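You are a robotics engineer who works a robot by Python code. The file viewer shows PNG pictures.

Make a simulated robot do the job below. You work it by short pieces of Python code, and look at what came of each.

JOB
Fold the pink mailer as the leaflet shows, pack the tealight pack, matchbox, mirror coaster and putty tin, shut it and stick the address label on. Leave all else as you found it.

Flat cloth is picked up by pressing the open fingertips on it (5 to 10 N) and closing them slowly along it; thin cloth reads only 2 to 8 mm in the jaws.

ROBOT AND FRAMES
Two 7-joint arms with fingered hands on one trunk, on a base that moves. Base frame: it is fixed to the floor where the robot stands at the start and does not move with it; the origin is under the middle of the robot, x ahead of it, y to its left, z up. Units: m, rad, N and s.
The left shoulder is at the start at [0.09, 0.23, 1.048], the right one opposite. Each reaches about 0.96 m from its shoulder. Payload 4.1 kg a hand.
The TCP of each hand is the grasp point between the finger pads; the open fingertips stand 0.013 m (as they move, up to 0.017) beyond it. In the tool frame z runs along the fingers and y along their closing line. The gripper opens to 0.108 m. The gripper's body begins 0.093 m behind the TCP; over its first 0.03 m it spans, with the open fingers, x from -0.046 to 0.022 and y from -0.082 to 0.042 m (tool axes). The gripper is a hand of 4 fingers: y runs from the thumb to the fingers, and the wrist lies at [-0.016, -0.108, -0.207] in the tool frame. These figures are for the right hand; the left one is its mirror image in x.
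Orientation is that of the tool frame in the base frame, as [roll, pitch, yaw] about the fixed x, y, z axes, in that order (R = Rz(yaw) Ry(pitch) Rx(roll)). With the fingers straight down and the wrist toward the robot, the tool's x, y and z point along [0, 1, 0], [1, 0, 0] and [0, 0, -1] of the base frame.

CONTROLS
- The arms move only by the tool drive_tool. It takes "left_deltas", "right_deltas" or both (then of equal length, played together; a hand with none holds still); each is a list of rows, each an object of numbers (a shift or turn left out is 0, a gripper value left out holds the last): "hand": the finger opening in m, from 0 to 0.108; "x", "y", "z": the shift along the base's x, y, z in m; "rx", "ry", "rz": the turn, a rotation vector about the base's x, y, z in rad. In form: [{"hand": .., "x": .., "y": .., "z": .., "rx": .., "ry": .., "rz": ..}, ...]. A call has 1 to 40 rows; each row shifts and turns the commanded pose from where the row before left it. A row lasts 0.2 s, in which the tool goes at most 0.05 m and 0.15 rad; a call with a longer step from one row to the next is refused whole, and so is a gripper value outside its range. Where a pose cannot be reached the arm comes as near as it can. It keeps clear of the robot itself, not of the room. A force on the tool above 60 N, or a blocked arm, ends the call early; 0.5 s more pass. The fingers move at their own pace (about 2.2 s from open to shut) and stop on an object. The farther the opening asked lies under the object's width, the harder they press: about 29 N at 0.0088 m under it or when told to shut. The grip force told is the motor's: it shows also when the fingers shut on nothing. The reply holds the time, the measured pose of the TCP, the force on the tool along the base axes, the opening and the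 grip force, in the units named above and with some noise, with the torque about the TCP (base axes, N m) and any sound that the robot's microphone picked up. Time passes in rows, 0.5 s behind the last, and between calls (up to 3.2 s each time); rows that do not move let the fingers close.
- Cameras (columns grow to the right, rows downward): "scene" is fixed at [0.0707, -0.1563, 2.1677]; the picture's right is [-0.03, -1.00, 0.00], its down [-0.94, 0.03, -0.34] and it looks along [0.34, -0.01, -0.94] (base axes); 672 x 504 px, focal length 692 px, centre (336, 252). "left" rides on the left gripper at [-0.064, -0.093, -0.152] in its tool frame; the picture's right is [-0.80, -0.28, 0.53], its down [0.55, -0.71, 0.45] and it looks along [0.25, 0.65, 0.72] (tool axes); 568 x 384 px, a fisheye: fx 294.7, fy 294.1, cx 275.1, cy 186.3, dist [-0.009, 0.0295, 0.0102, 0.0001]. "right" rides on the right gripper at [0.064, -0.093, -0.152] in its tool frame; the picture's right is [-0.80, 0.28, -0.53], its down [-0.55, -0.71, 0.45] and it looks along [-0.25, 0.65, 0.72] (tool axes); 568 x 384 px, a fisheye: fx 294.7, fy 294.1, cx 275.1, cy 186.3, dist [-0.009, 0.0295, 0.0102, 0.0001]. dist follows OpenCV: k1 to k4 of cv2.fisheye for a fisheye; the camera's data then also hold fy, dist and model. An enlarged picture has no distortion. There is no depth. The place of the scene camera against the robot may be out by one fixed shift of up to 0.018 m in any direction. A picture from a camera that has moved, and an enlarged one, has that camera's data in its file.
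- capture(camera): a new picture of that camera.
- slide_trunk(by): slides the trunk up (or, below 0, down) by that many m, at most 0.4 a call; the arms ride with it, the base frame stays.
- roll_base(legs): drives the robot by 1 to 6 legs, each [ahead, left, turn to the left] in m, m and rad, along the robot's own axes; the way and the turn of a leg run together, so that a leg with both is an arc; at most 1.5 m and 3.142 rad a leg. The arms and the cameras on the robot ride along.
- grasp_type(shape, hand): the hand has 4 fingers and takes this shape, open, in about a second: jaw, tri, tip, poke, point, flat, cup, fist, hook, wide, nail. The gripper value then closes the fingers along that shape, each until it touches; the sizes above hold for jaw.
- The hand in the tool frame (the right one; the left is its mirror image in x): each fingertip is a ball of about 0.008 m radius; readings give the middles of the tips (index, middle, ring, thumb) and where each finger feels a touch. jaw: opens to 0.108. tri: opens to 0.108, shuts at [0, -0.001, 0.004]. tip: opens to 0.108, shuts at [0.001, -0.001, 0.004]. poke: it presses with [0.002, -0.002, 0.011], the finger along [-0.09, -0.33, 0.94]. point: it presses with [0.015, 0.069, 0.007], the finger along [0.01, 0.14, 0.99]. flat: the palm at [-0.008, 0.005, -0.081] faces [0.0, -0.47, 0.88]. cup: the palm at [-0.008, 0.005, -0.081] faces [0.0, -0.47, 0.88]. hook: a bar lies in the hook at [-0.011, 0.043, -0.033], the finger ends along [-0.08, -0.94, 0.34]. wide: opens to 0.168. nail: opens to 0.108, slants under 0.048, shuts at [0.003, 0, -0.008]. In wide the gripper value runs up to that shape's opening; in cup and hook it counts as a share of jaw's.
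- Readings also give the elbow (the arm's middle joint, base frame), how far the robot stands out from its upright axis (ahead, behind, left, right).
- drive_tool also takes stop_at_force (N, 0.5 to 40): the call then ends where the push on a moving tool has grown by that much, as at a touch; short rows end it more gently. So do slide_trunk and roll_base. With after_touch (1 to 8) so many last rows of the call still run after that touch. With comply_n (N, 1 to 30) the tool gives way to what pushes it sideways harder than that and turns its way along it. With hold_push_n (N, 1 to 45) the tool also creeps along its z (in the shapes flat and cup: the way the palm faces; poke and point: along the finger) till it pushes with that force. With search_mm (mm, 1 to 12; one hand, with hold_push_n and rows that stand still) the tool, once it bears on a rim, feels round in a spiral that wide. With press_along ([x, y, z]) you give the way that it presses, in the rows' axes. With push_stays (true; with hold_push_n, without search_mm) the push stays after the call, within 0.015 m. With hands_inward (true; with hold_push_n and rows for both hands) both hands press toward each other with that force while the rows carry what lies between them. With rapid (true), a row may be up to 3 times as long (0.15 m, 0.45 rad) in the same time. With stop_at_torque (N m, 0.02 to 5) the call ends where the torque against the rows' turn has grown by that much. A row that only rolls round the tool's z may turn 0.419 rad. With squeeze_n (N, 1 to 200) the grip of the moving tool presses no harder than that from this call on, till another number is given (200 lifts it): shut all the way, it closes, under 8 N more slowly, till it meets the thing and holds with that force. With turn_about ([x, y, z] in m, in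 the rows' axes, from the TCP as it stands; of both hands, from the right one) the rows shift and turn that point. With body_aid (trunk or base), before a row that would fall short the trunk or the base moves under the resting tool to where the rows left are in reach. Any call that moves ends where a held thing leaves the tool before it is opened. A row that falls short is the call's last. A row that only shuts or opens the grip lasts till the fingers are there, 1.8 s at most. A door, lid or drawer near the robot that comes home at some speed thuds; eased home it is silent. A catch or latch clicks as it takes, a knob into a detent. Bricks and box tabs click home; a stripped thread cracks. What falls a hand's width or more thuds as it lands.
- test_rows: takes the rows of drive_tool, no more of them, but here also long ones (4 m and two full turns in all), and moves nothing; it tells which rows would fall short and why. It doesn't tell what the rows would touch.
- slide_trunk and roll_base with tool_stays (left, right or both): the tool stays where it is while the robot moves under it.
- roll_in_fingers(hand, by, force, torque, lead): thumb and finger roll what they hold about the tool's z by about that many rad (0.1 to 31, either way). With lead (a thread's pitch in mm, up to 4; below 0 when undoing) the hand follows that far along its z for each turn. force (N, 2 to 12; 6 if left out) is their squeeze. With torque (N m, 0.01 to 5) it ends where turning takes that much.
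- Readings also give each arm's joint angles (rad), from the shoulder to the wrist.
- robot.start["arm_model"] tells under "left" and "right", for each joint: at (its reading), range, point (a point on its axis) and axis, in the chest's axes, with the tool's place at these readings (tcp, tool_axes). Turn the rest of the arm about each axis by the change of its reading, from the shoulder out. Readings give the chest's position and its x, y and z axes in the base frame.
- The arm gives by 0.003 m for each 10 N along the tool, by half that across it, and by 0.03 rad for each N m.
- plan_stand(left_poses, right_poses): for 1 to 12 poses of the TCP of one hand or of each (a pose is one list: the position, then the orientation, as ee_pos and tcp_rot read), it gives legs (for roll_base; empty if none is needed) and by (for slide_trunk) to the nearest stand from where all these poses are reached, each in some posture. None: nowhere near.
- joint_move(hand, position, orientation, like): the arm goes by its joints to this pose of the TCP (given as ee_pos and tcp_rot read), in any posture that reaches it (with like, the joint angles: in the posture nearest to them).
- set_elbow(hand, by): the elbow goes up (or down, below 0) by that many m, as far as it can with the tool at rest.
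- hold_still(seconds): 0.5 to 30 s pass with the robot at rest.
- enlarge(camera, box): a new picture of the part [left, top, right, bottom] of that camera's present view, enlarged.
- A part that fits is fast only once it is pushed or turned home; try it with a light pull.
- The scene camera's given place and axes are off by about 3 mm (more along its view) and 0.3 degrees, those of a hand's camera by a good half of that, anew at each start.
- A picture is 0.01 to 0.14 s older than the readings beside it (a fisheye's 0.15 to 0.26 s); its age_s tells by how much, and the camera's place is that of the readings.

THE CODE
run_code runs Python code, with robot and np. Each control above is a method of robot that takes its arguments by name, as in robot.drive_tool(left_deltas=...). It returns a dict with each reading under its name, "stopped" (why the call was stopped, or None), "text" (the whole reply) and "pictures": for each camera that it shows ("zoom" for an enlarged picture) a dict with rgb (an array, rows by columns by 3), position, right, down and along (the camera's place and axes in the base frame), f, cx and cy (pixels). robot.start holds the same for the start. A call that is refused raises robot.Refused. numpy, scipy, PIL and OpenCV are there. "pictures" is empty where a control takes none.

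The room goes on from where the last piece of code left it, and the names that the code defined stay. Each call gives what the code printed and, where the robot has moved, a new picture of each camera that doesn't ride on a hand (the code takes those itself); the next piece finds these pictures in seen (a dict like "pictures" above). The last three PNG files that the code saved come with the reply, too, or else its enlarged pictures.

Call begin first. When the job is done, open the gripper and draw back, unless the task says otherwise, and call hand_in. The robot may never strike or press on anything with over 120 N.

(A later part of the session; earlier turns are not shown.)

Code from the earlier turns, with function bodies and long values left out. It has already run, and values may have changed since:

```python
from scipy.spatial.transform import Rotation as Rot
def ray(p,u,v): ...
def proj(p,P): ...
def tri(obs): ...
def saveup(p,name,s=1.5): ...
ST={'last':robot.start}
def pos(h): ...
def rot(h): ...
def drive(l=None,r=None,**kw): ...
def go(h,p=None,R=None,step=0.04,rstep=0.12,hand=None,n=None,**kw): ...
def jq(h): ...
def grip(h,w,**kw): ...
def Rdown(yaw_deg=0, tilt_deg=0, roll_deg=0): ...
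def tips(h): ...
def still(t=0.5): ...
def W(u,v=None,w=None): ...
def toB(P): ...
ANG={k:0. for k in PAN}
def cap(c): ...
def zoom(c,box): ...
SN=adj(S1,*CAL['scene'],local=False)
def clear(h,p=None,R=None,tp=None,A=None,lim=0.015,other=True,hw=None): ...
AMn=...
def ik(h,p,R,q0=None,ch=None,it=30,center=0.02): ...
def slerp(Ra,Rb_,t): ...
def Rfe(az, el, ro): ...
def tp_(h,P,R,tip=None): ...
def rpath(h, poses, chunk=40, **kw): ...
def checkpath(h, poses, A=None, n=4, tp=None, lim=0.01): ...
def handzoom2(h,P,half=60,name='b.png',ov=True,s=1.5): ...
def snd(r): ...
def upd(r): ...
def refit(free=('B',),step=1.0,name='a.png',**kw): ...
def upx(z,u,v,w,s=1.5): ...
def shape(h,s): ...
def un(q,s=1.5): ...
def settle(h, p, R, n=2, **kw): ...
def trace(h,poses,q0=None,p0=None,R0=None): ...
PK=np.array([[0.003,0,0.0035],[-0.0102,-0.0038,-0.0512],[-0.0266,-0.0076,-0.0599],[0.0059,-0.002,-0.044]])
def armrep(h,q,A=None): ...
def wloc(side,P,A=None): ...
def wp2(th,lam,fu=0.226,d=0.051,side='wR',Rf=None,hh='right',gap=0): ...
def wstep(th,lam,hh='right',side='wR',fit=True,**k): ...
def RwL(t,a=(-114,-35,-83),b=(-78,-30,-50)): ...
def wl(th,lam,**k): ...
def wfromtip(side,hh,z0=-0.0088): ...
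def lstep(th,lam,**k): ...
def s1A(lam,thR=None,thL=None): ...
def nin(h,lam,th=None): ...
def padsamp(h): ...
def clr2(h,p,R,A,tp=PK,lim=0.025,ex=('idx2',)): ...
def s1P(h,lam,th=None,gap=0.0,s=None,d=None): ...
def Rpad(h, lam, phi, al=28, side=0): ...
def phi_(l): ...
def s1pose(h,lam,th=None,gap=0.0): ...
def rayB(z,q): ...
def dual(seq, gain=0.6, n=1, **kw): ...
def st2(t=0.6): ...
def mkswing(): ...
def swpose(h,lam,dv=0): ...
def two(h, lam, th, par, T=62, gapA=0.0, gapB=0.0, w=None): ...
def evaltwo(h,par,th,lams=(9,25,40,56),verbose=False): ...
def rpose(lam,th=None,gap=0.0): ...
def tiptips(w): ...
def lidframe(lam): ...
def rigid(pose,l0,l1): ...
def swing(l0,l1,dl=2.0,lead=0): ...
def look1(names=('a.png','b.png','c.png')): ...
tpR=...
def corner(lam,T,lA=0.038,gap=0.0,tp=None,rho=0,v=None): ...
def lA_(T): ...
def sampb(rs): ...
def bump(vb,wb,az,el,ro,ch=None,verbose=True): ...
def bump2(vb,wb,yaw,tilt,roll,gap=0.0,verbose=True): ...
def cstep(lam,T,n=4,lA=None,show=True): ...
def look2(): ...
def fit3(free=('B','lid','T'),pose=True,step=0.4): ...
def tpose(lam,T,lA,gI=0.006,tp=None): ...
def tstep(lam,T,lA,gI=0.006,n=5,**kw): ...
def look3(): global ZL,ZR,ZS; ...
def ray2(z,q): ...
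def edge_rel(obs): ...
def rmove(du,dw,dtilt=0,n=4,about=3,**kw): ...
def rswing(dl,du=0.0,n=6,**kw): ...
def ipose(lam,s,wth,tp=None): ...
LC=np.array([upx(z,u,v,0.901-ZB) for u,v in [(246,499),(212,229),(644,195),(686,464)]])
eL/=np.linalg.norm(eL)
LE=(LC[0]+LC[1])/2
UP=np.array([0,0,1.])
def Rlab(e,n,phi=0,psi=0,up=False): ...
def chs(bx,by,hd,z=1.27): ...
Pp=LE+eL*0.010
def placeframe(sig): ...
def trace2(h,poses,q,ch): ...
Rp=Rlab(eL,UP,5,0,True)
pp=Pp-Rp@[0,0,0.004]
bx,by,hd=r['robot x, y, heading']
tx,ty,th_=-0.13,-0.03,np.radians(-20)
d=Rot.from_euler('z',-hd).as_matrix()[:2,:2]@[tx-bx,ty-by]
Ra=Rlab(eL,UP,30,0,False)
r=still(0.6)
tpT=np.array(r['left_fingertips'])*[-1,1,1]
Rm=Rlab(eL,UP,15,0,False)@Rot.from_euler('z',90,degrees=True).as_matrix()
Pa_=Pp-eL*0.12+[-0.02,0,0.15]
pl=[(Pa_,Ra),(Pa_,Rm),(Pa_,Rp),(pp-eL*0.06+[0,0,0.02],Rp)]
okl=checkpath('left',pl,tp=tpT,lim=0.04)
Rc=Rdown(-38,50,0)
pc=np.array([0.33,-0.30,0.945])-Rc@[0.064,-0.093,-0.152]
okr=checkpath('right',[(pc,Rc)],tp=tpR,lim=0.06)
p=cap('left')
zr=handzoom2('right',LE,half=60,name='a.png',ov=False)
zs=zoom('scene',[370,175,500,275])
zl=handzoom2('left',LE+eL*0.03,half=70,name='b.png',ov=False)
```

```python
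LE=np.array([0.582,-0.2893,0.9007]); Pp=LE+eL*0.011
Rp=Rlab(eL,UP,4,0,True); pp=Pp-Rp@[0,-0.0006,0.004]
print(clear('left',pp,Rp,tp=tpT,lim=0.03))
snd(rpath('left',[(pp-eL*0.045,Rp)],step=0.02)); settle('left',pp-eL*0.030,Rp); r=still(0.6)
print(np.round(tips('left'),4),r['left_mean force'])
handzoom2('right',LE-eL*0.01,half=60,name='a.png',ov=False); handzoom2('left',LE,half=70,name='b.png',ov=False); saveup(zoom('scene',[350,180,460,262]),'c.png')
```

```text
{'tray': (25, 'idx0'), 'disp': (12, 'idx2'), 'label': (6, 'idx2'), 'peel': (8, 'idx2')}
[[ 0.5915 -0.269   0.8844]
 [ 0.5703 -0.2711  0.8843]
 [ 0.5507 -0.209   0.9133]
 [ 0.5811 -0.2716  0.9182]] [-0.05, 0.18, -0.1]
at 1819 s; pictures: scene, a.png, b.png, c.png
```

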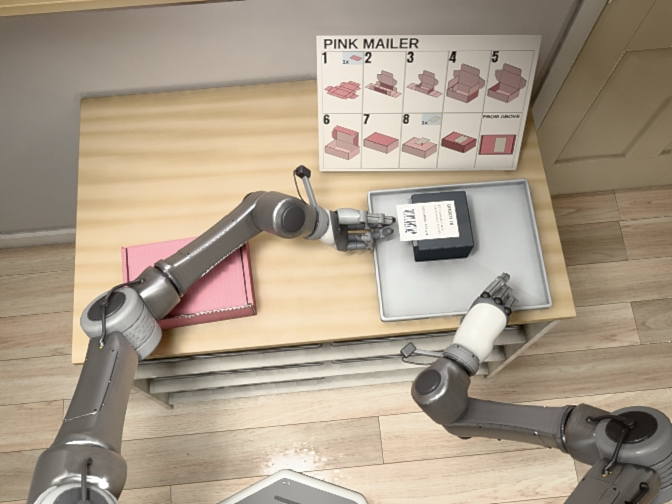

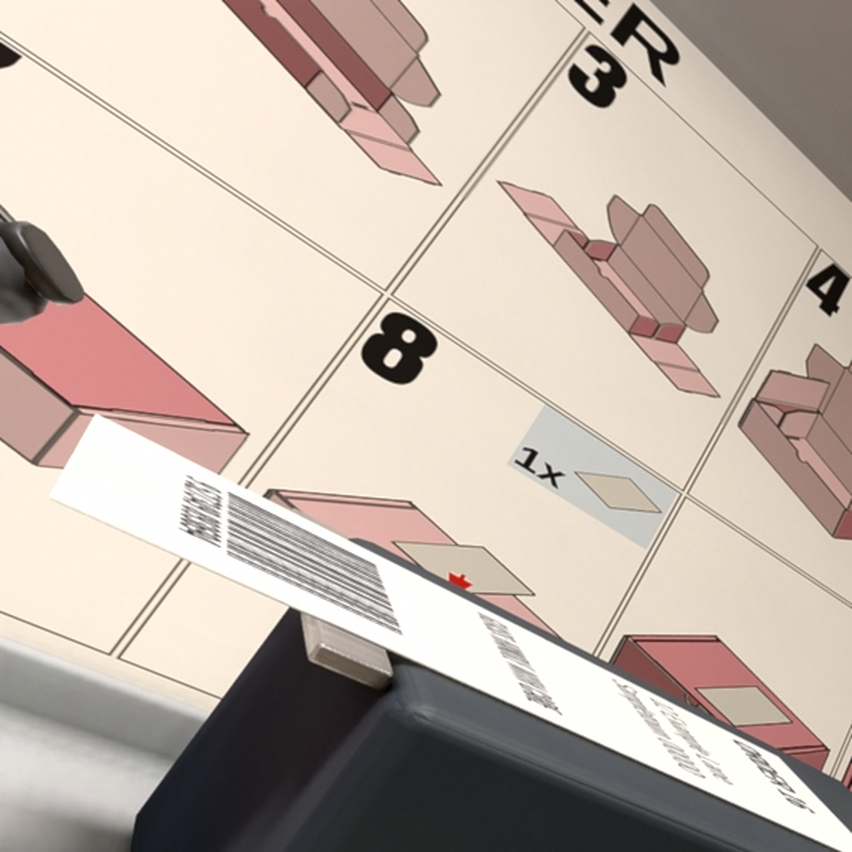

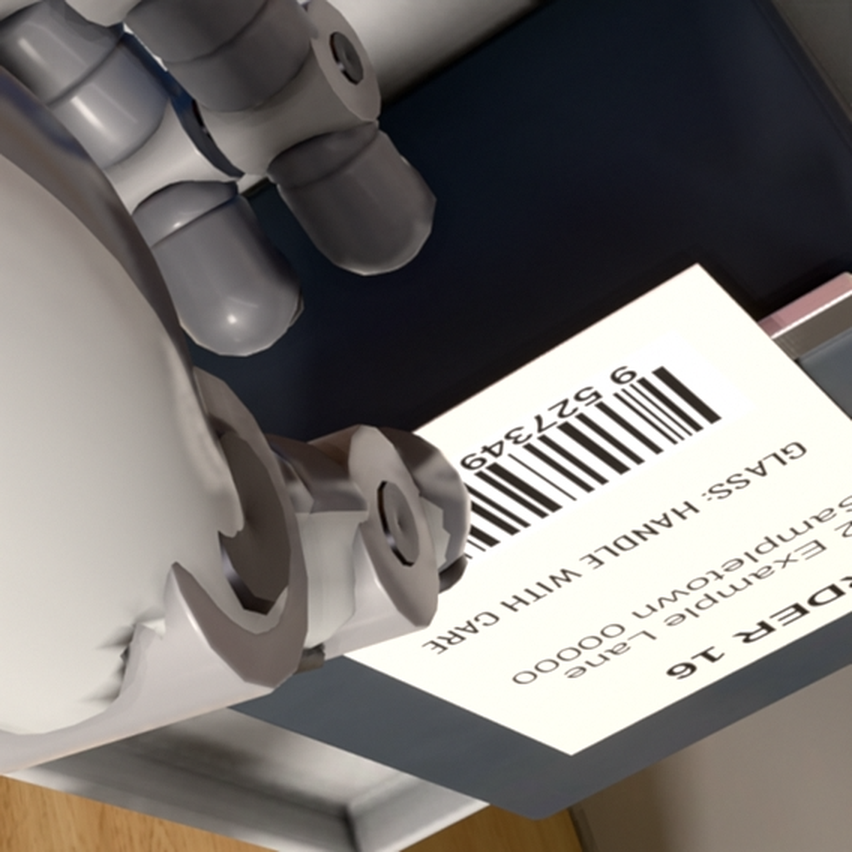

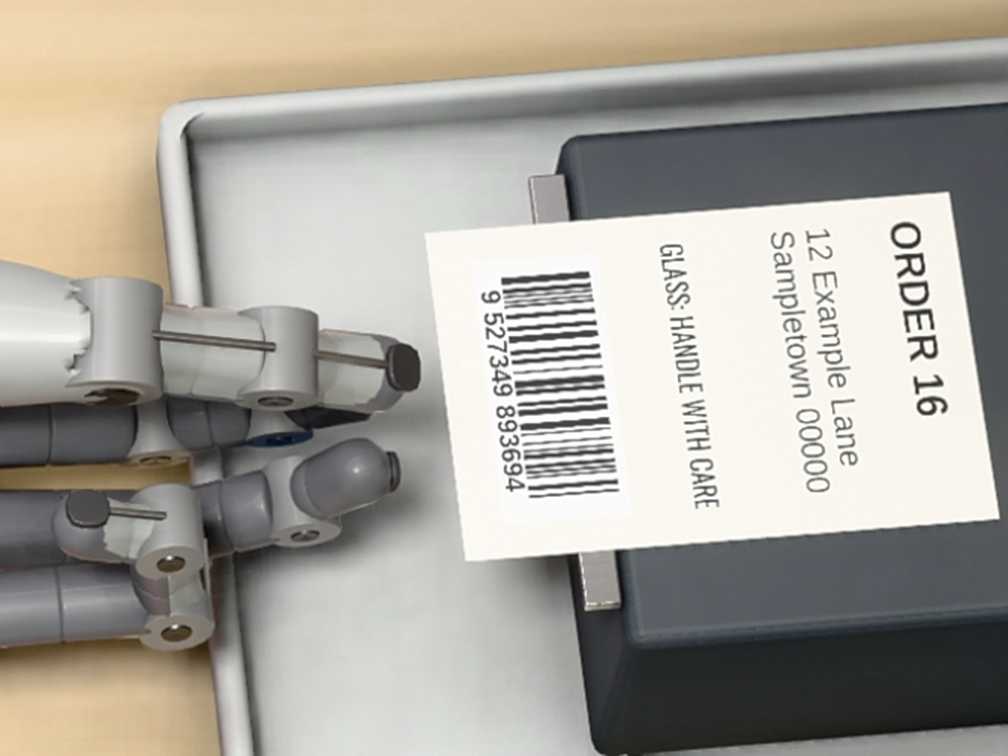

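```python
r=go('left',pp,Rp,step=0.005,stop_at_force=2); snd(r); settle('left',pp,Rp); r=still(0.5)
print(np.round(tips('left'),4),r['left_mean force'],r['left_touch'])
r=grip('left',0.0,squeeze_n=14); snd(r); r=still(1.0); snd(r)
print(r['left_grip_width'],r['left_finger_force'],r['left_mean force'],r['left_fingertips'],r['left_touch']); print(np.round(tips('left'),4))
handzoom2('right',LE+eL*0.02,half=70,name='a.png',ov=False); handzoom2('left',LE+eL*0.03,half=80,name='b.png',ov=False); saveup(zoom('scene',[370,175,500,275]),'c.png')
```

```text
Traceback (most recent call last):
  File "code291", line 3, in <module>
    print(np.round(tips('left'),4),r['left_mean force'],r['left_touch'])
                                                        ~^^^^^^^^^^^^^^
KeyError: 'left_touch'
at 1825 s; pictures: scene
```

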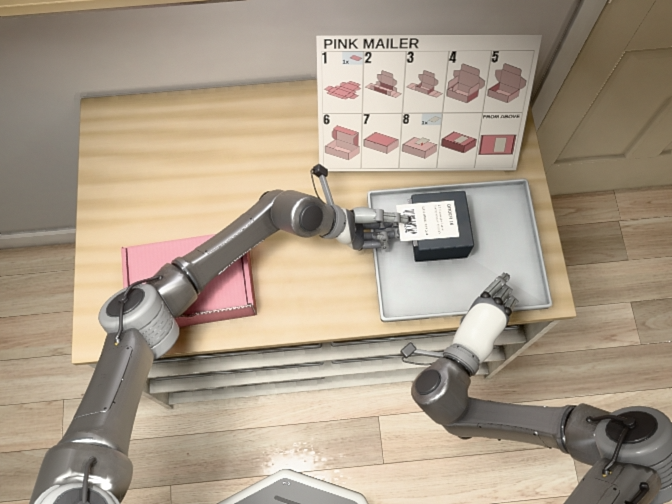

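```python
print(np.round(tips('left'),4),ST['last']['left_mean force'])
r=grip('left',0.0,squeeze_n=14); snd(r); r=still(1.0); snd(r)
print(r['left_grip_width'],r['left_finger_force'],r['left_mean force'],r['left_fingertips'],r.get('left_touch')); print(np.round(tips('left'),4))
handzoom2('right',LE+eL*0.02,half=70,name='a.png',ov=False); handzoom2('left',LE+eL*0.03,half=80,name='b.png',ov=False); saveup(zoom('scene',[370,175,500,275]),'c.png')
```

```text
[[ 0.593  -0.2993  0.8838]
 [ 0.5718 -0.3014  0.8836]
 [ 0.5522 -0.2395  0.9128]
 [ 0.5825 -0.3021  0.9175]] [0.0, 0.16, -0.01]
0.0 13.7 [0.51, -0.52, 1.43] [[-0.0095, 0.004, 0.005], [0.0101, 0.0046, 0.003], [0.0268, -0.0056, -0.0704], [-0.0007, -0.0081, 0.0026]] [[-0.0091, -0.0017, 0.0046], [0.0105, -0.0007, 0.0027], None, [-0.0008, -0.0021, 0.0027]]
[[ 0.592  -0.3022  0.8963]
 [ 0.5723 -0.3014  0.8958]
 [ 0.5513 -0.23    0.9112]
 [ 0.5831 -0.3012  0.9085]]
at 1827 s; pictures: scene, a.png, b.png, c.png
```

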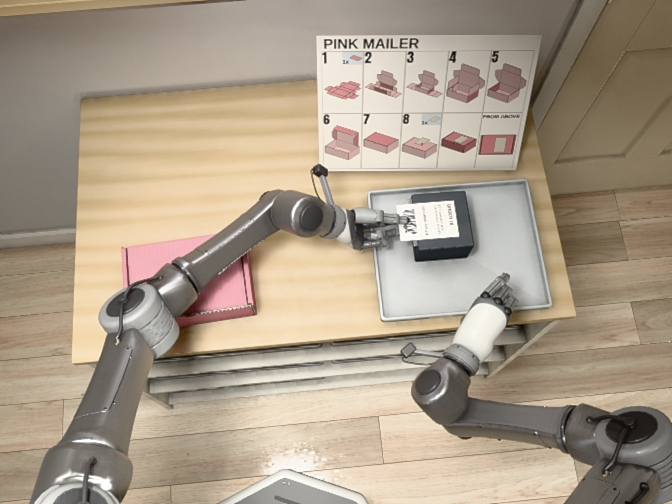

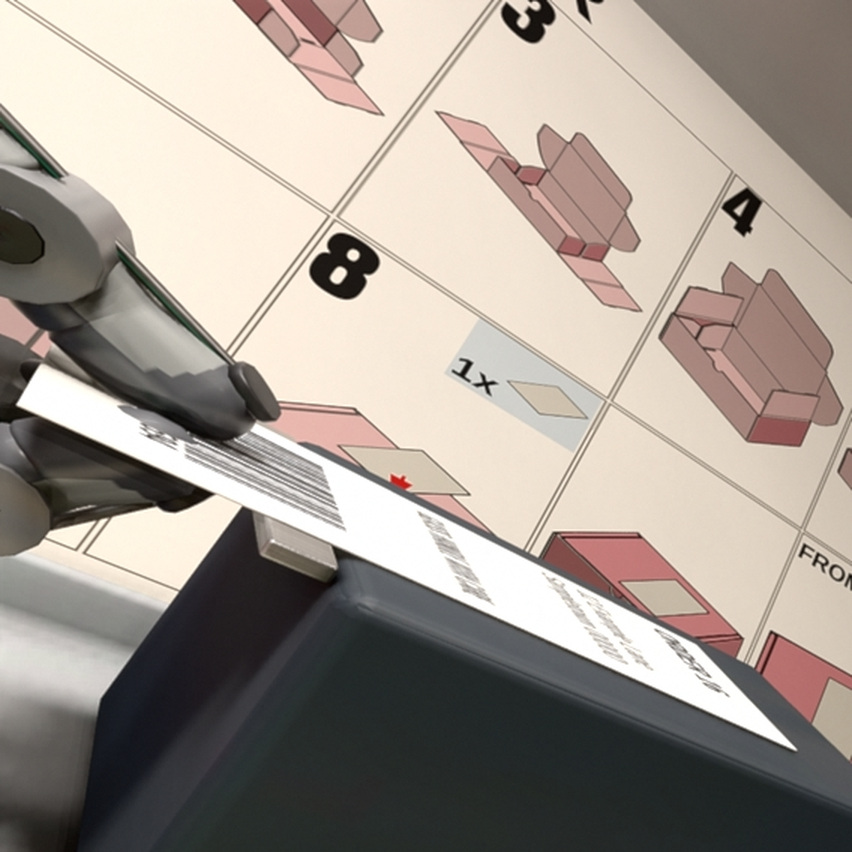

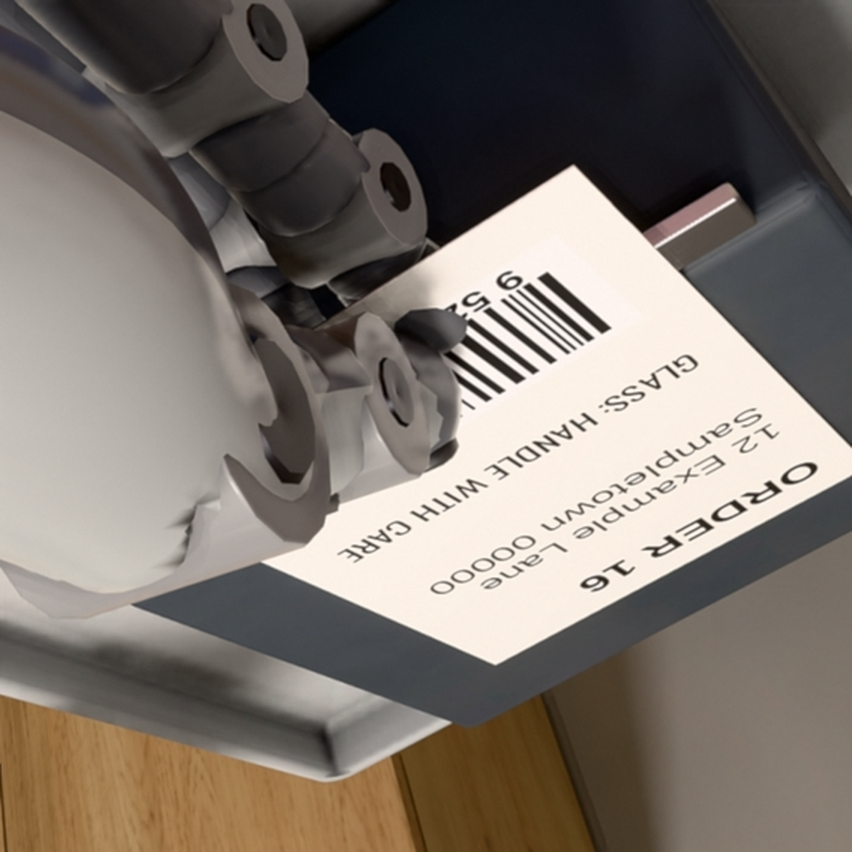

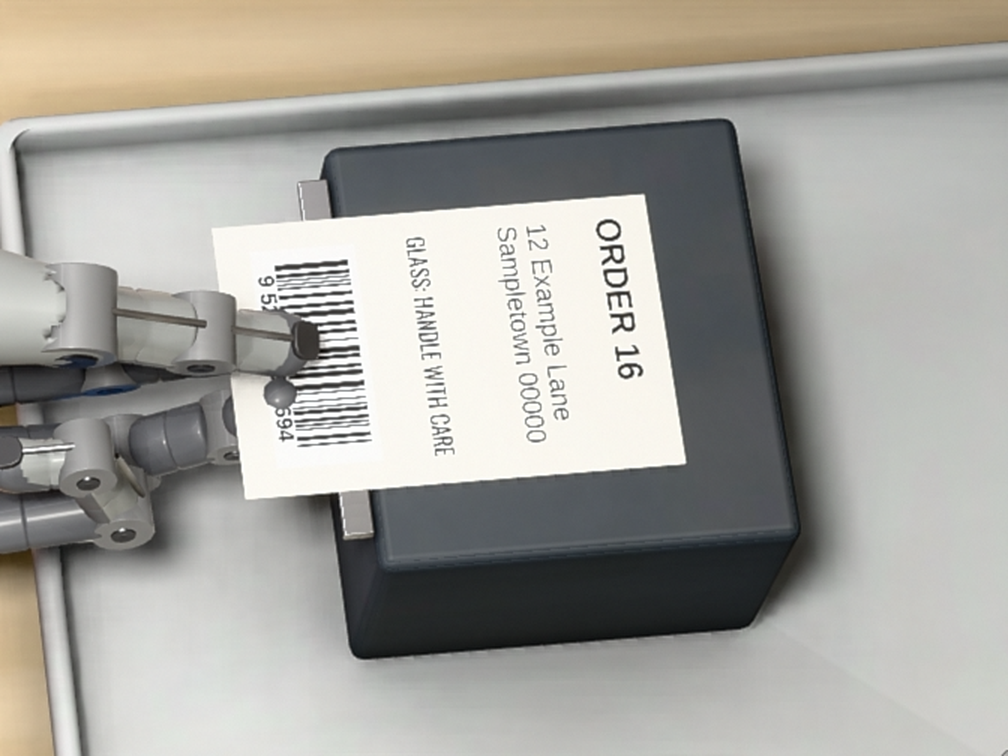

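```python
d=-eL+np.array([0,0,0.15])
for k,s in enumerate([0.002,0.002,0.003,0.004,0.006]):
    v=d*s/2; r=drive(l=[dict(x=v[0],y=v[1],z=v[2])]*2); snd(r); r=still(0.5); snd(r)
    print(k,np.round(pos('left'),4),r['left_mean force'],r['left_finger_force'],[a is not None for a in r.get('left_touch',[])])
    if np.linalg.norm(r['left_mean force'])>8: break
handzoom2('right',LE+eL*0.02,half=80,name='a.png',ov=False); handzoom2('left',LE+eL*0.02,half=80,name='b.png',ov=False); saveup(zoom('scene',[370,175,500,275]),'c.png')
```

```text
0 [ 0.5828 -0.2966  0.9002] [3.73, -4.26, 0.73] 13.8 [True, True, False, True]
1 [ 0.5829 -0.2964  0.9003] [1.89, -5.59, 0.56] 14.1 [True, True, False, True]
2 [ 0.5825 -0.2904  0.9   ] [0.42, 0.15, 0.2] 13.6 [True, True, False, True]
3 [ 0.5826 -0.2866  0.9017] [-0.06, 0.29, 0.01] 14.5 [True, True, False, True]
4 [ 0.5813 -0.2798  0.9023] [0.21, 0.14, 0.06] 14.2 [True, True, False, True]
at 1834 s; pictures: scene, a.png, b.png, c.png
```

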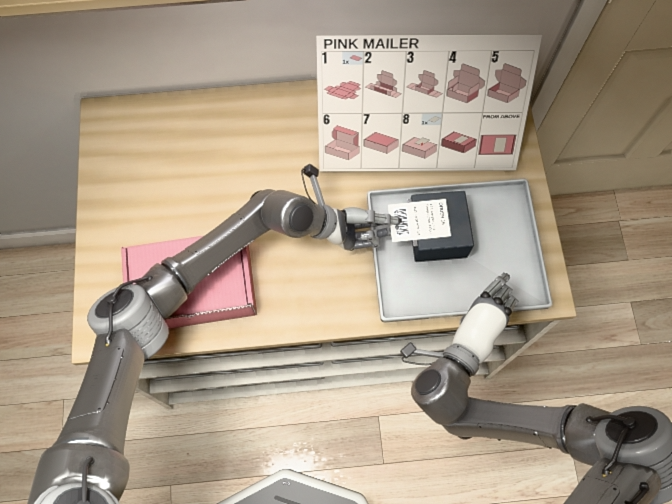

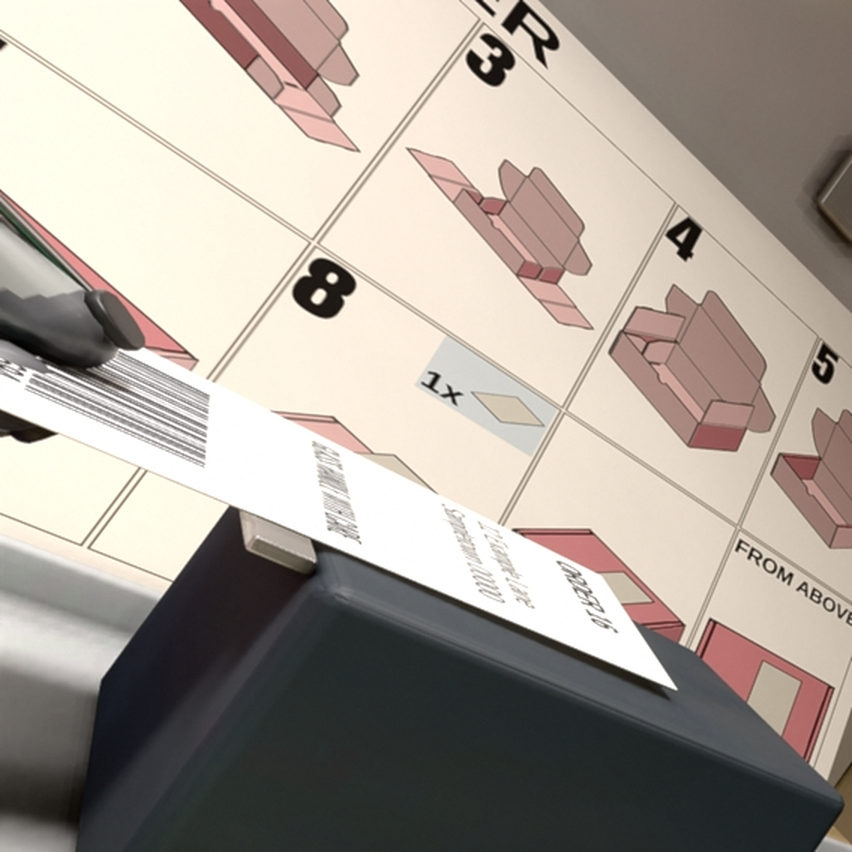

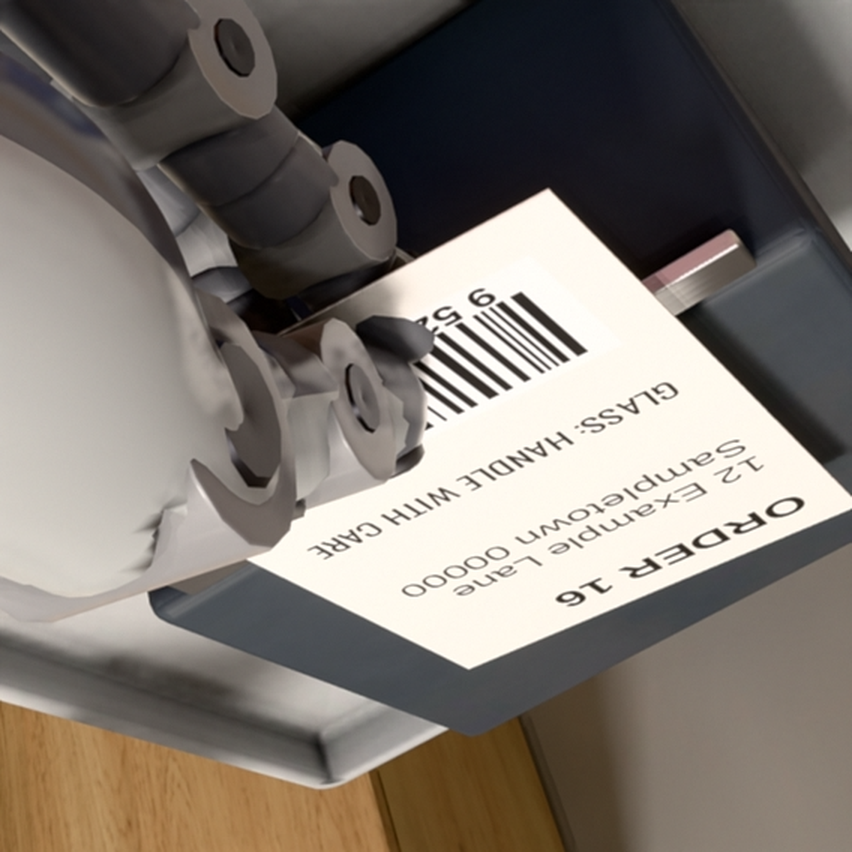

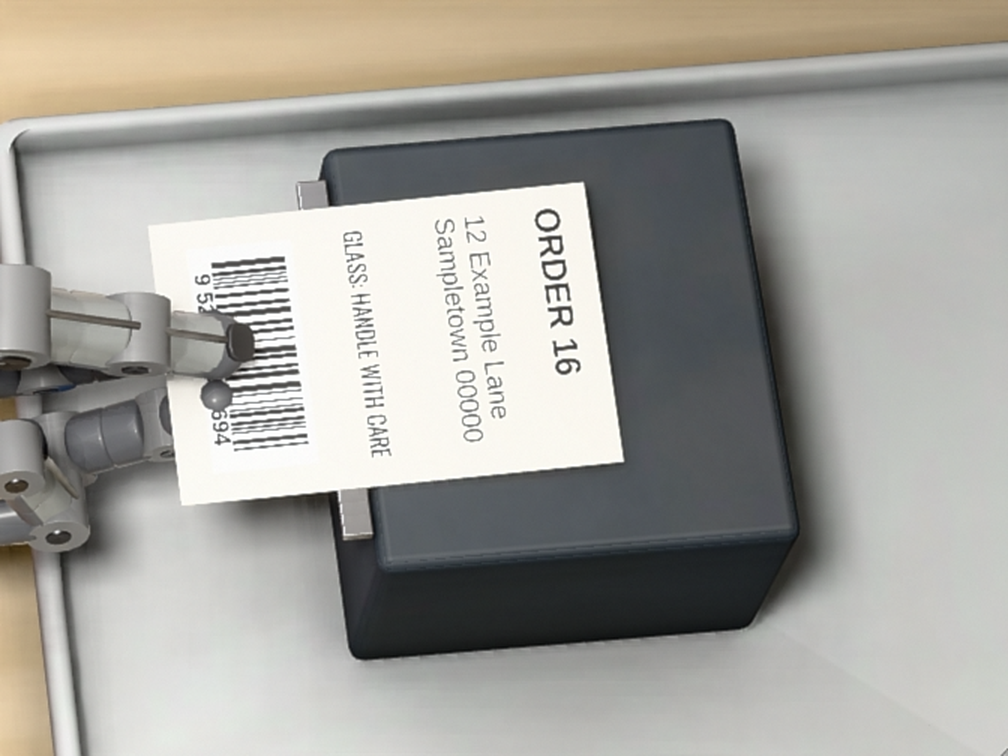

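```python
r=go('left',pos('left')+[0,0,0.012]-eL*0.005,rot('left'),step=0.005); snd(r)
r=go('left',pos('left')+[-0.01,0,0.06]-eL*0.02,rot('left'),step=0.015); snd(r); r=still(1.0); print(r['left_finger_force'],r.get('left_touch'))
Pc=pos('left')+eL*0.05; c=proj(SN,Pc)[0]
ZS=zoom('scene',[c[0]-48,c[1]-36,c[0]+48,c[1]+36]); saveup(ZS,'c.png')
ZR=handzoom2('right',Pc,half=100,name='a.png',ov=False); ZL=handzoom2('left',pos('left')+eL*0.03,half=95,name='b.png',ov=False); TL=(pos('left'),rot('left'))
```

```text
13.6 [[-0.0092, -0.0023, 0.0046], [0.0098, 0.0, 0.0029], None, [-0.0018, -0.0023, 0.0029]]
at 1838 s; pictures: scene, c.png, a.png, b.png
```

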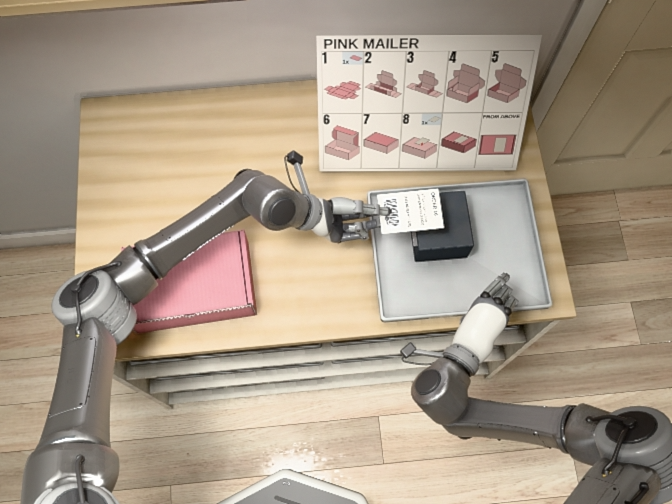

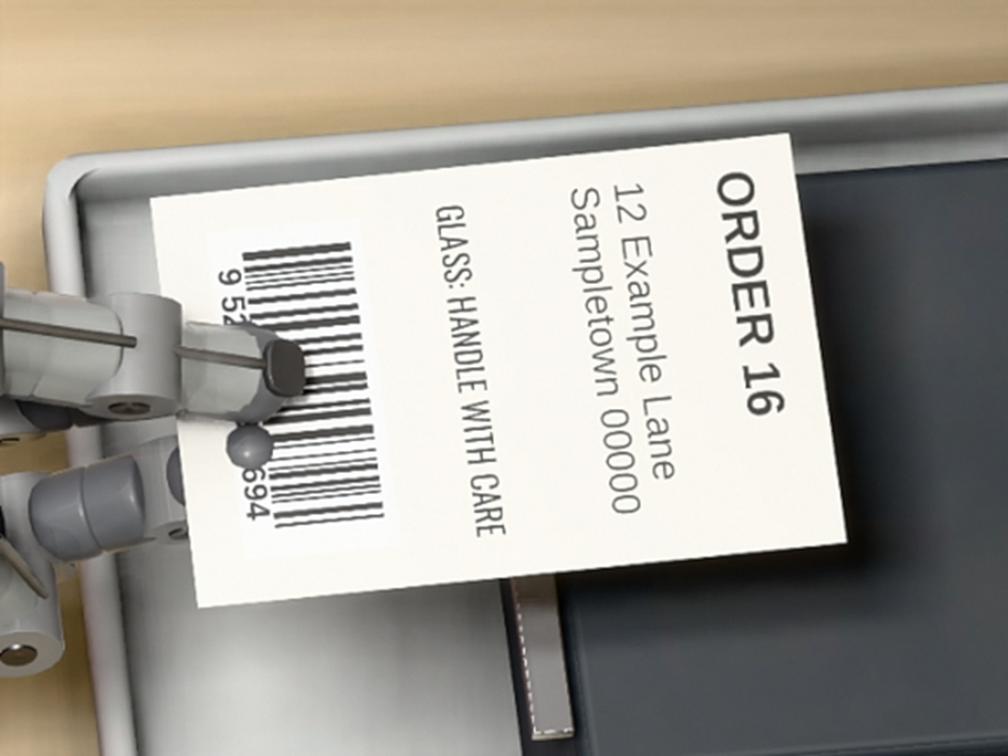

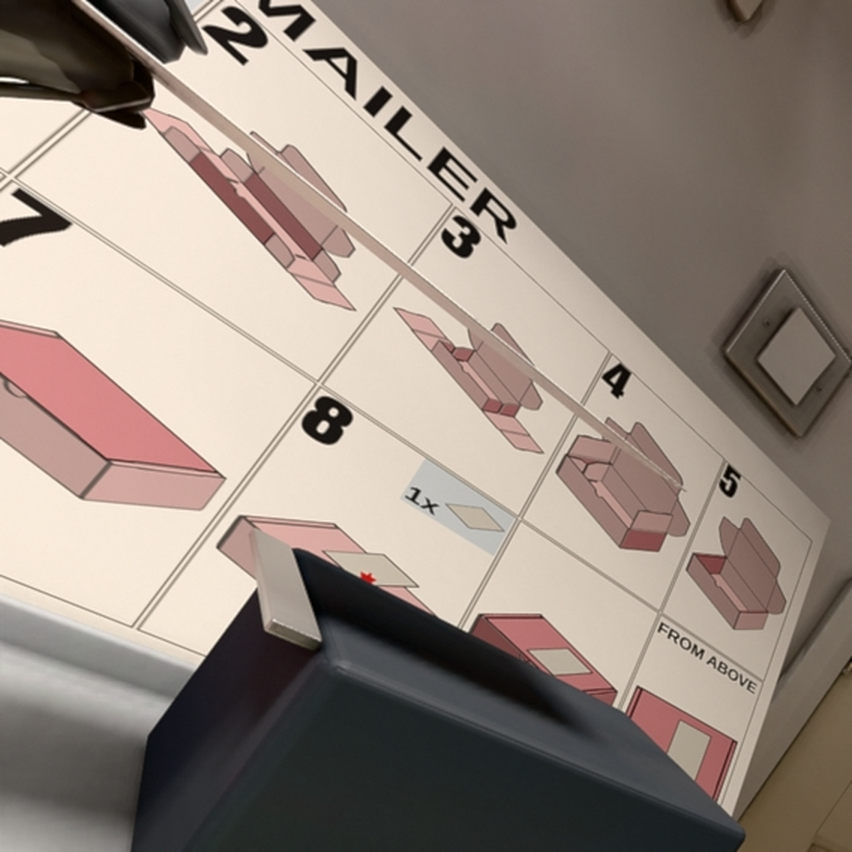

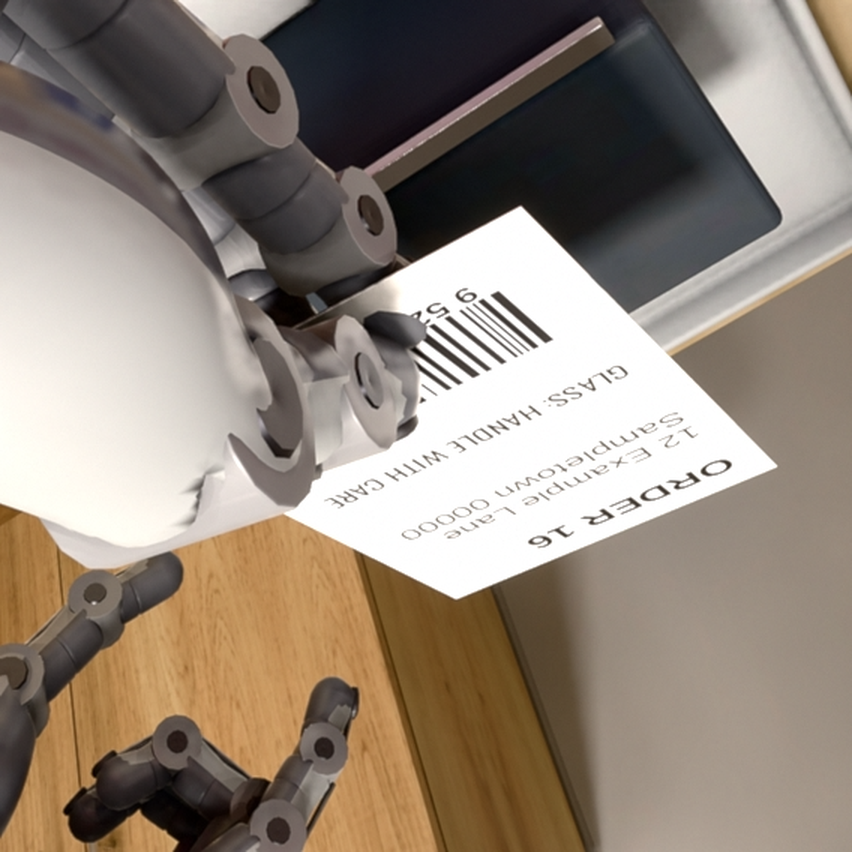

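```python
from scipy.optimize import least_squares
LL=np.array([[0,-0.038,0],[0,0.038,0],[0.114,0.038,0],[0.114,-0.038,0]])  # near-right, near-left, far-left, far-right (seen along the label)
def fitlab(obs,x0,R0):
    def f(x):
        R=Rot.from_rotvec(x[3:]).as_matrix()@R0; out=[]
        for z,i,q,wt in obs:
            o,d=ray(z,*un(q)); P=x[:3]+R@LL[i]; out+=list(np.cross(P-o,d)*1000*wt)
        return np.array(out)
    s=least_squares(f,np.r_[x0,0,0,0]); R=Rot.from_rotvec(s.x[3:]).as_matrix()@R0
    print('res mm',np.round(np.linalg.norm(s.fun.reshape(-1,3),axis=1),1)); return s.x[:3],R
obs=[(ZS,0,(198,607),1),(ZS,1,(150,198),1),(ZS,2,(789,133),1),(ZS,3,(847,543),1),(ZL,1,(521,206),1),(ZL,2,(777,466),1),(ZL,3,(457,599),1),(ZR,3,(686,490),1)]
o_,Rl=fitlab(obs,TL[0],np.c_[eL,np.cross(UP,eL),UP])
LT=(TL[1].T@(o_-TL[0]),TL[1].T@Rl); print(np.round(LT[0],4),np.round(LT[1],3),np.round(Rl,3))
print('left cam only'); o2,R2=fitlab(obs[4:7],o_,Rl); print(np.round(TL[1].T@(o2-TL[0]),4),np.round(TL[1].T@R2,3))
snd(rpath('right',[(np.array([0.40,-0.45,1.04]),Rdown(-5,25,0))]))
r=go('left',pos('left')+[-0.02,0.02,0.05],rot('left'),step=0.02); snd(r)
r=still(0.5); bx,by,hd=r['robot x, y, heading']; tx,ty,th_=-0.235,0.02,np.radians(3)
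d=Rot.from_euler('z',-hd).as_matrix()[:2,:2]@[tx-bx,ty-by]
r=upd(robot.roll_base(legs=[[float(d[0]),float(d[1]),0],[0,0,float(th_-hd)]])); print(r['stopped'],r['robot x, y, heading']); r=still(0.5)
print(pos('left'),pos('right'),r.get('left_touch'),np.round(jq('left'),2))
```

```text
res mm [0.8 1.2 1.6 1.3 1.9 1.3 2.4 1.3]
[-0.0007 -0.001  -0.009 ] [[-0.009 -0.993  0.115]
 [-0.118 -0.113 -0.987]
 [ 0.993 -0.023 -0.116]] [[ 0.067  0.991 -0.118]
 [-0.997  0.072  0.037]
 [ 0.045  0.115  0.992]]
left cam only
res mm [0. 0. 0.]
[-0.0019 -0.0019 -0.0074] [[-0.007 -0.996  0.092]
 [-0.118 -0.091 -0.989]
 [ 0.993 -0.017 -0.117]]
None [-0.2306, 0.019, 0.056]
[0.4732 0.0952 1.0239] [ 0.4171 -0.16    1.0391] [[-0.0096, -0.0024, 0.0038], [0.0096, -0.0007, 0.0029], None, [-0.0021, -0.0026, 0.003]] [ 0.88  0.75 -0.8   1.42 -1.56  0.9  -0.65]
at 1845 s; pictures: scene
```

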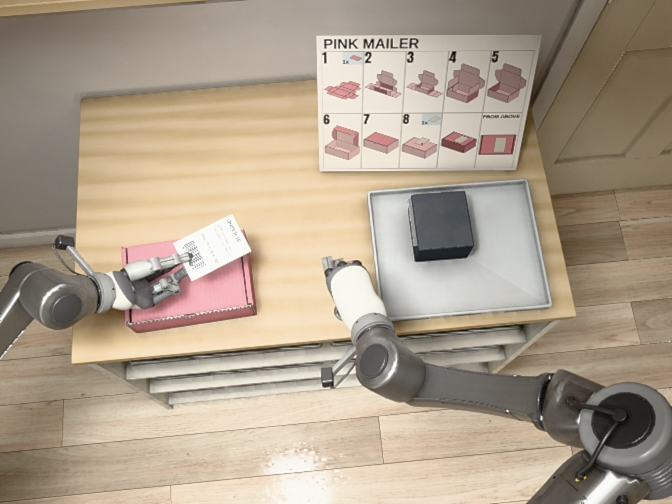

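```python
LT=(np.array([-0.0012,-0.0014,-0.0084]),Rot.from_matrix(LT[1]).as_matrix())
tpH=np.array(ST['last']['left_fingertips'])*[-1,1,1]
def wlid(u): return 0.0765+(u+0.024)*0.032
def labpose(sig,uf=0.056,v=-0.0204,lift=0.0,yaw=0.0):
    e,n=placeframe(sig); Rl=Rot.from_euler('z',yaw,degrees=True).as_matrix()@np.c_[e,np.cross(n,e),n]
    o=W(uf,v,wlid(uf)+lift)-Rl[:,0]*0.114; R=Rl@LT[1].T; return (o-R@LT[0],R)
ANG.update(B=93,lid=88.8,T=91)
for sig in (8,10,12,14,16):
    p,R=labpose(sig); print(sig,np.round(toB(p),3),clear('left',p,R,tp=tpH,lim=0.012))
pq=labpose(13,lift=0.05); Rm=slerp(rot('left'),pq[1],0.5)
pl=[(np.array([0.46,0.10,1.0]),Rm),pq]
print(checkpath('left',pl,tp=tpH,lim=0.04)); q=trace('left',[(np.array([0.47,0.10,1.01]),slerp(rot('left'),pq[1],0.25))]+pl+[labpose(13)])
```

```text
8 [-0.049 -0.022  0.092] {'F': (-4, 'mid1'), 'lid': (0, 'mid2'), 'T': (1, 'mid1')}
10 [-0.049 -0.022  0.095] {'F': (1, 'mid1'), 'lid': (3, 'mid2'), 'T': (6, 'mid1')}
12 [-0.048 -0.022  0.099] {'F': (5, 'mid1'), 'lid': (7, 'mid2'), 'T': (10, 'mid1')}
14 [-0.047 -0.022  0.103] {'F': (10, 'mid1'), 'lid': (10, 'mid2')}
16 [-0.046 -0.022  0.106] {}
path left {} margin 0.51 arm 0.154  
True
[0.47 0.1  1.01] [ 0.95  0.8  -0.95  1.58 -1.87  0.8   0.  ] err 0.000 mg 0.93
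[0.46 0.1  1.  ] [ 1.03  0.78 -1.02  1.72 -2.2   0.95  0.65] err 0.000 mg 0.66
[0.443 0.096 0.973] [ 1.34  0.6  -1.36  1.66 -2.29  1.28  1.57] err 0.000 mg 0.52
[0.443 0.096 0.923] [ 1.37  0.56 -1.52  1.6  -2.31  1.15  1.66] err 0.000 mg 0.55
at 1845 s; pictures: none, as the robot has not moved
```

```python
pq=labpose(12.5,lift=0.05)
r=rpath('left',[(np.array([0.46,0.10,1.0]),slerp(rot('left'),pq[1],0.5)),pq],step=0.02,rstep=0.08); snd(r)
shape('right','poke')
z=refit(('B',),step=0.3,name=None); 
settle('left',*labpose(12.5,lift=0.025),step=0.008); r=still(1.0); print(r.get('left_touch'),r['left_mean force'])
def labcorners(): 
    p,R=pos('left'),rot('left'); return (LL@LT[1].T+LT[0])@R.T+p
def target():
    return np.array([W(u,v,wlid(u)) for u,v in [(-0.058,-0.0584),(-0.058,0.0176),(0.056,0.0176),(0.056,-0.0584)]])
def look4():
    global ZS,ZL
    c=proj(SN,W(0,0,0.08))[0]; ZS=zoom('scene',[c[0]-76,c[1]-57,c[0]+76,c[1]+57]); saveup(ZS,'a.png')
    ZL=handzoom2('left',W(0.0,-0.02,0.09),half=130,name='b.png',ov=False)
    print('pred scene',np.round((proj(ZS,labcorners())+0.5)*1.5).tolist(),'left',np.round((proj(ZL,labcorners())+0.5)*1.5).tolist())
look4()
```

```text
sil [0.4874 0.1242] 0.1327 {'B': np.float64(93.7)}
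[[-0.0084, -0.0021, 0.0041], [0.0098, 0.0001, 0.0029], None, [-0.0019, -0.0022, 0.0038]] [0.08, 0.01, -0.07]
pred scene [[700.0, 486.0], [423.0, 529.0], [411.0, 183.0], [675.0, 144.0]] left [[144.0, 447.0], [432.0, 301.0], [610.0, 481.0], [386.0, 568.0]]
at 1857 s; pictures: scene, a.png, b.png
```

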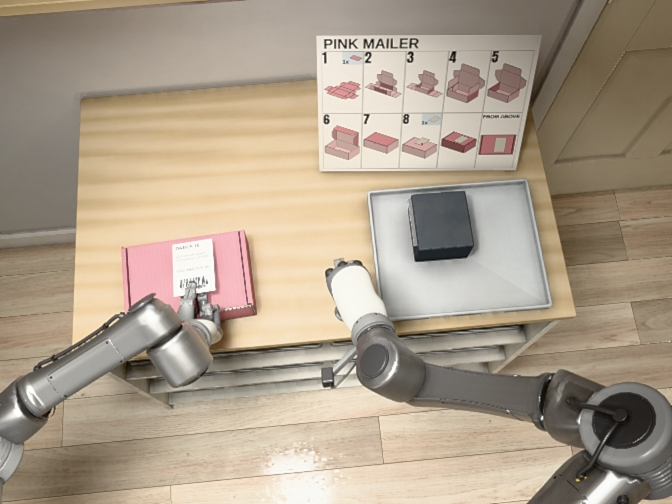

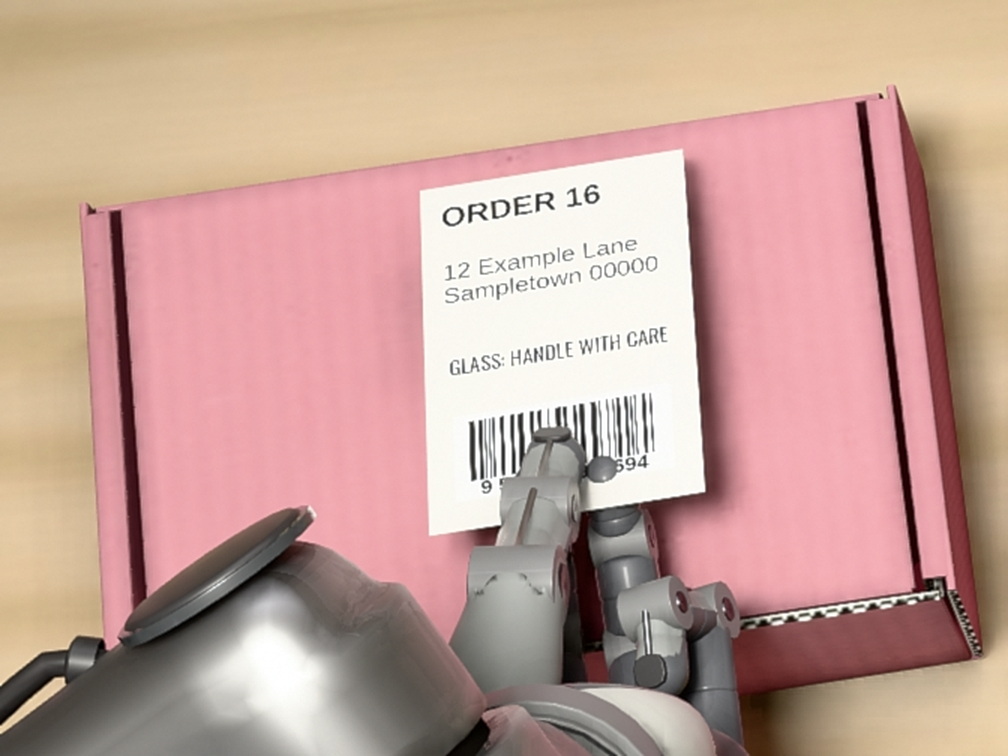

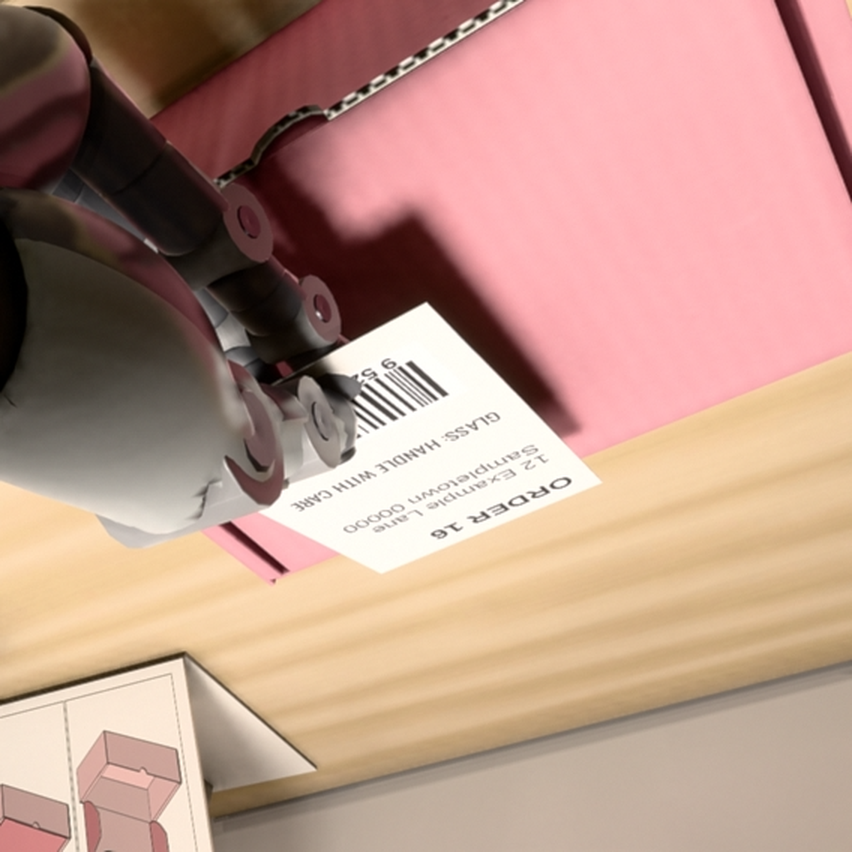

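```python
obs=[(ZS,0,(705,492),1.5),(ZS,1,(429,535),1.5),(ZS,2,(420,190),1.5),(ZS,3,(682,149),1.5),(ZL,1,(427,302),1),(ZL,2,(601,482),1),(ZL,3,(382,573),1)]
p,R=pos('left'),rot('left'); o_,Rl=fitlab(obs,p+R@LT[0],R@LT[1])
print('label corners',np.round(toB(LL@Rl.T+o_),4),'\nmodel',np.round(toB(labcorners()),4))
print('lid',np.round([toB(upx(ZS,u,v,w)) for u,v,w in [(122,210,0.0796),(856,101,0.0796),(914,592,0.075)]],4))
print('outer',np.round([toB(upx(ZS,u,v,0.081)) for u,v in [(80,204),(894,86),(955,575)]],4))
print('front wall',np.round([toB(upx(ZS,u,v,0.078)) for u,v in [(745,629),(940,599)]],4))
```

```text
res mm [0.5 0.6 1.  0.4 1.5 0.3 1.9]
label corners [[-0.0576 -0.0596  0.1309]
 [-0.0575  0.0164  0.1296]
 [ 0.0538  0.0158  0.1047]
 [ 0.0537 -0.0602  0.1061]] 
model [[-0.055  -0.058   0.1288]
 [-0.055   0.018   0.1285]
 [ 0.0564  0.0178  0.104 ]
 [ 0.0563 -0.0582  0.1043]]
lid [[ 0.0713  0.1063  0.0796]
 [ 0.0711 -0.1089  0.0796]
 [-0.0788 -0.108   0.075 ]]
outer [[ 0.0745  0.1179  0.081 ]
 [ 0.0735 -0.1206  0.081 ]
 [-0.0774 -0.1205  0.081 ]]
front wall [[-0.0828 -0.0598  0.078 ]
 [-0.0829 -0.1153  0.078 ]]
at 1857 s; pictures: none, as the robot has not moved
```

```python
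pq=labpose(12.5,lift=0.0005)
r=go('left',*labpose(12.5,lift=0.006),step=0.005,stop_at_force=2); snd(r); r=settle('left',*labpose(12.5,lift=0.006))
PF=W(0.033,-0.0215,0.0838+0.009)
for a in [(70,-75,0),(60,-72,15),(80,-70,0),(50,-75,20)]:
    R=Rfe(*a); p,_=tp_('right',PF,R); q=jq('right'); pS,RS=pos('right'),rot('right')
    for t in (0.25,0.5,0.75,1): q,ep,er=ik('right',pS+(p-pS)*t,slerp(RS,R,t),q)
    rg=AMn['right'][5]; print(a,np.round(q,2),'mg %.2f'%np.minimum(q-rg[:,0],rg[:,1]-q).min(),ep<0.002,clr2('right',p,R,ANG),clear('right',p,R,PK,lim=0.0).get('other'),armrep('right',q))
```

```text
> stopped in row 4 (left hand): the force on the tool changed by as much as was asked; the commanded pose now lies on the row's line, as far along as the tool got
(70, -75, 0) [ 0.99  0.39 -1.08  0.72 -0.55  0.77  1.43] mg 0.69 True {'sR': (24, 'th0'), 'iR': (24, 'th0'), 'lid': (23, 'th1')} None ([('table', 0.109), ('tray', 0.14)], 0.149)
(60, -72, 15) [ 0.87  0.5  -1.1   1.14 -0.62  0.13  1.72] mg 0.90 True {'lid': (22, 'th1')} (21, 'cam', 'palm') ([('table', 0.097), ('tray', 0.136)], 0.093)
(80, -70, 0) [ 1.12  0.15 -1.15  0.11 -0.33  1.26  1.16] mg 0.07 True {'oR': (18, 'th0'), 'sR': (15, 'th0'), 'iR': (15, 'th0'), 'lid': (17, 'th0'), 'wR': (19, 'th0')} None ([('table', 0.093), ('tray', 0.126)], 0.119)
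(50, -75, 20) [ 0.98  0.56 -1.37  1.34 -0.4  -0.35  1.79] mg 0.97 True {'lid': (24, 'idx1')} (-23, 'cam', 'palm') ([('table', 0.11), ('tin', 0.166)], 0.045)
at 1861 s; pictures: scene
```

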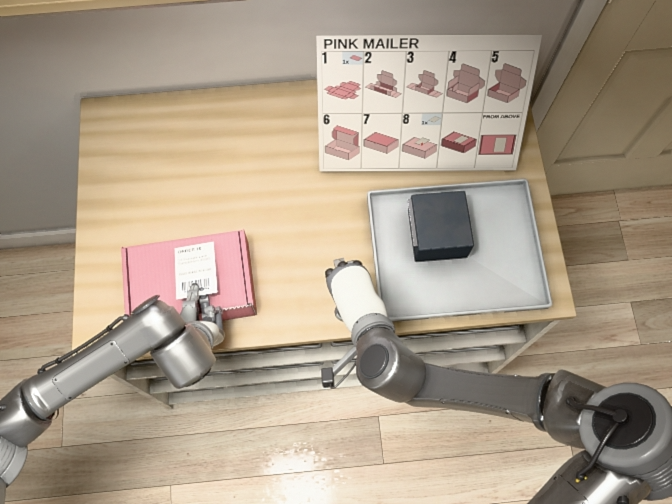

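```python
r=still(1.5); print(r['left_mean force'],r['left_wrist_torque'],r.get('left_touch'),r['left_fingertips']); print(np.round(toB(labcorners()),4)); print(clear('left',tp=tpH,lim=0.02))
look4(); handzoom2('right',W(-0.03,-0.03,0.09),half=80,name='c.png',ov=False)
```

```text
[-1.65, 0.61, 2.94] [-0.07, 0.14, -0.02] [[-0.0096, -0.0029, 0.0041], [0.0106, -0.0005, 0.0031], None, [-0.0015, -0.0013, 0.0026]] [[-0.0084, 0.003, 0.0042], [0.0094, 0.0047, 0.0038], [0.0273, -0.0045, -0.0708], [-0.0003, -0.0083, 0.0029]]
[[-0.0547 -0.0591  0.1096]
 [-0.0545  0.0169  0.1096]
 [ 0.0567  0.0167  0.0845]
 [ 0.0565 -0.0593  0.0844]]
{'F': (13, 'mid1'), 'lid': (15, 'mid2'), 'T': (19, 'mid1')}
pred scene [[715.0, 504.0], [442.0, 546.0], [430.0, 206.0], [691.0, 167.0]] left [[139.0, 381.0], [418.0, 239.0], [590.0, 417.0], [373.0, 501.0]]
at 1863 s; pictures: scene, a.png, b.png, c.png
```

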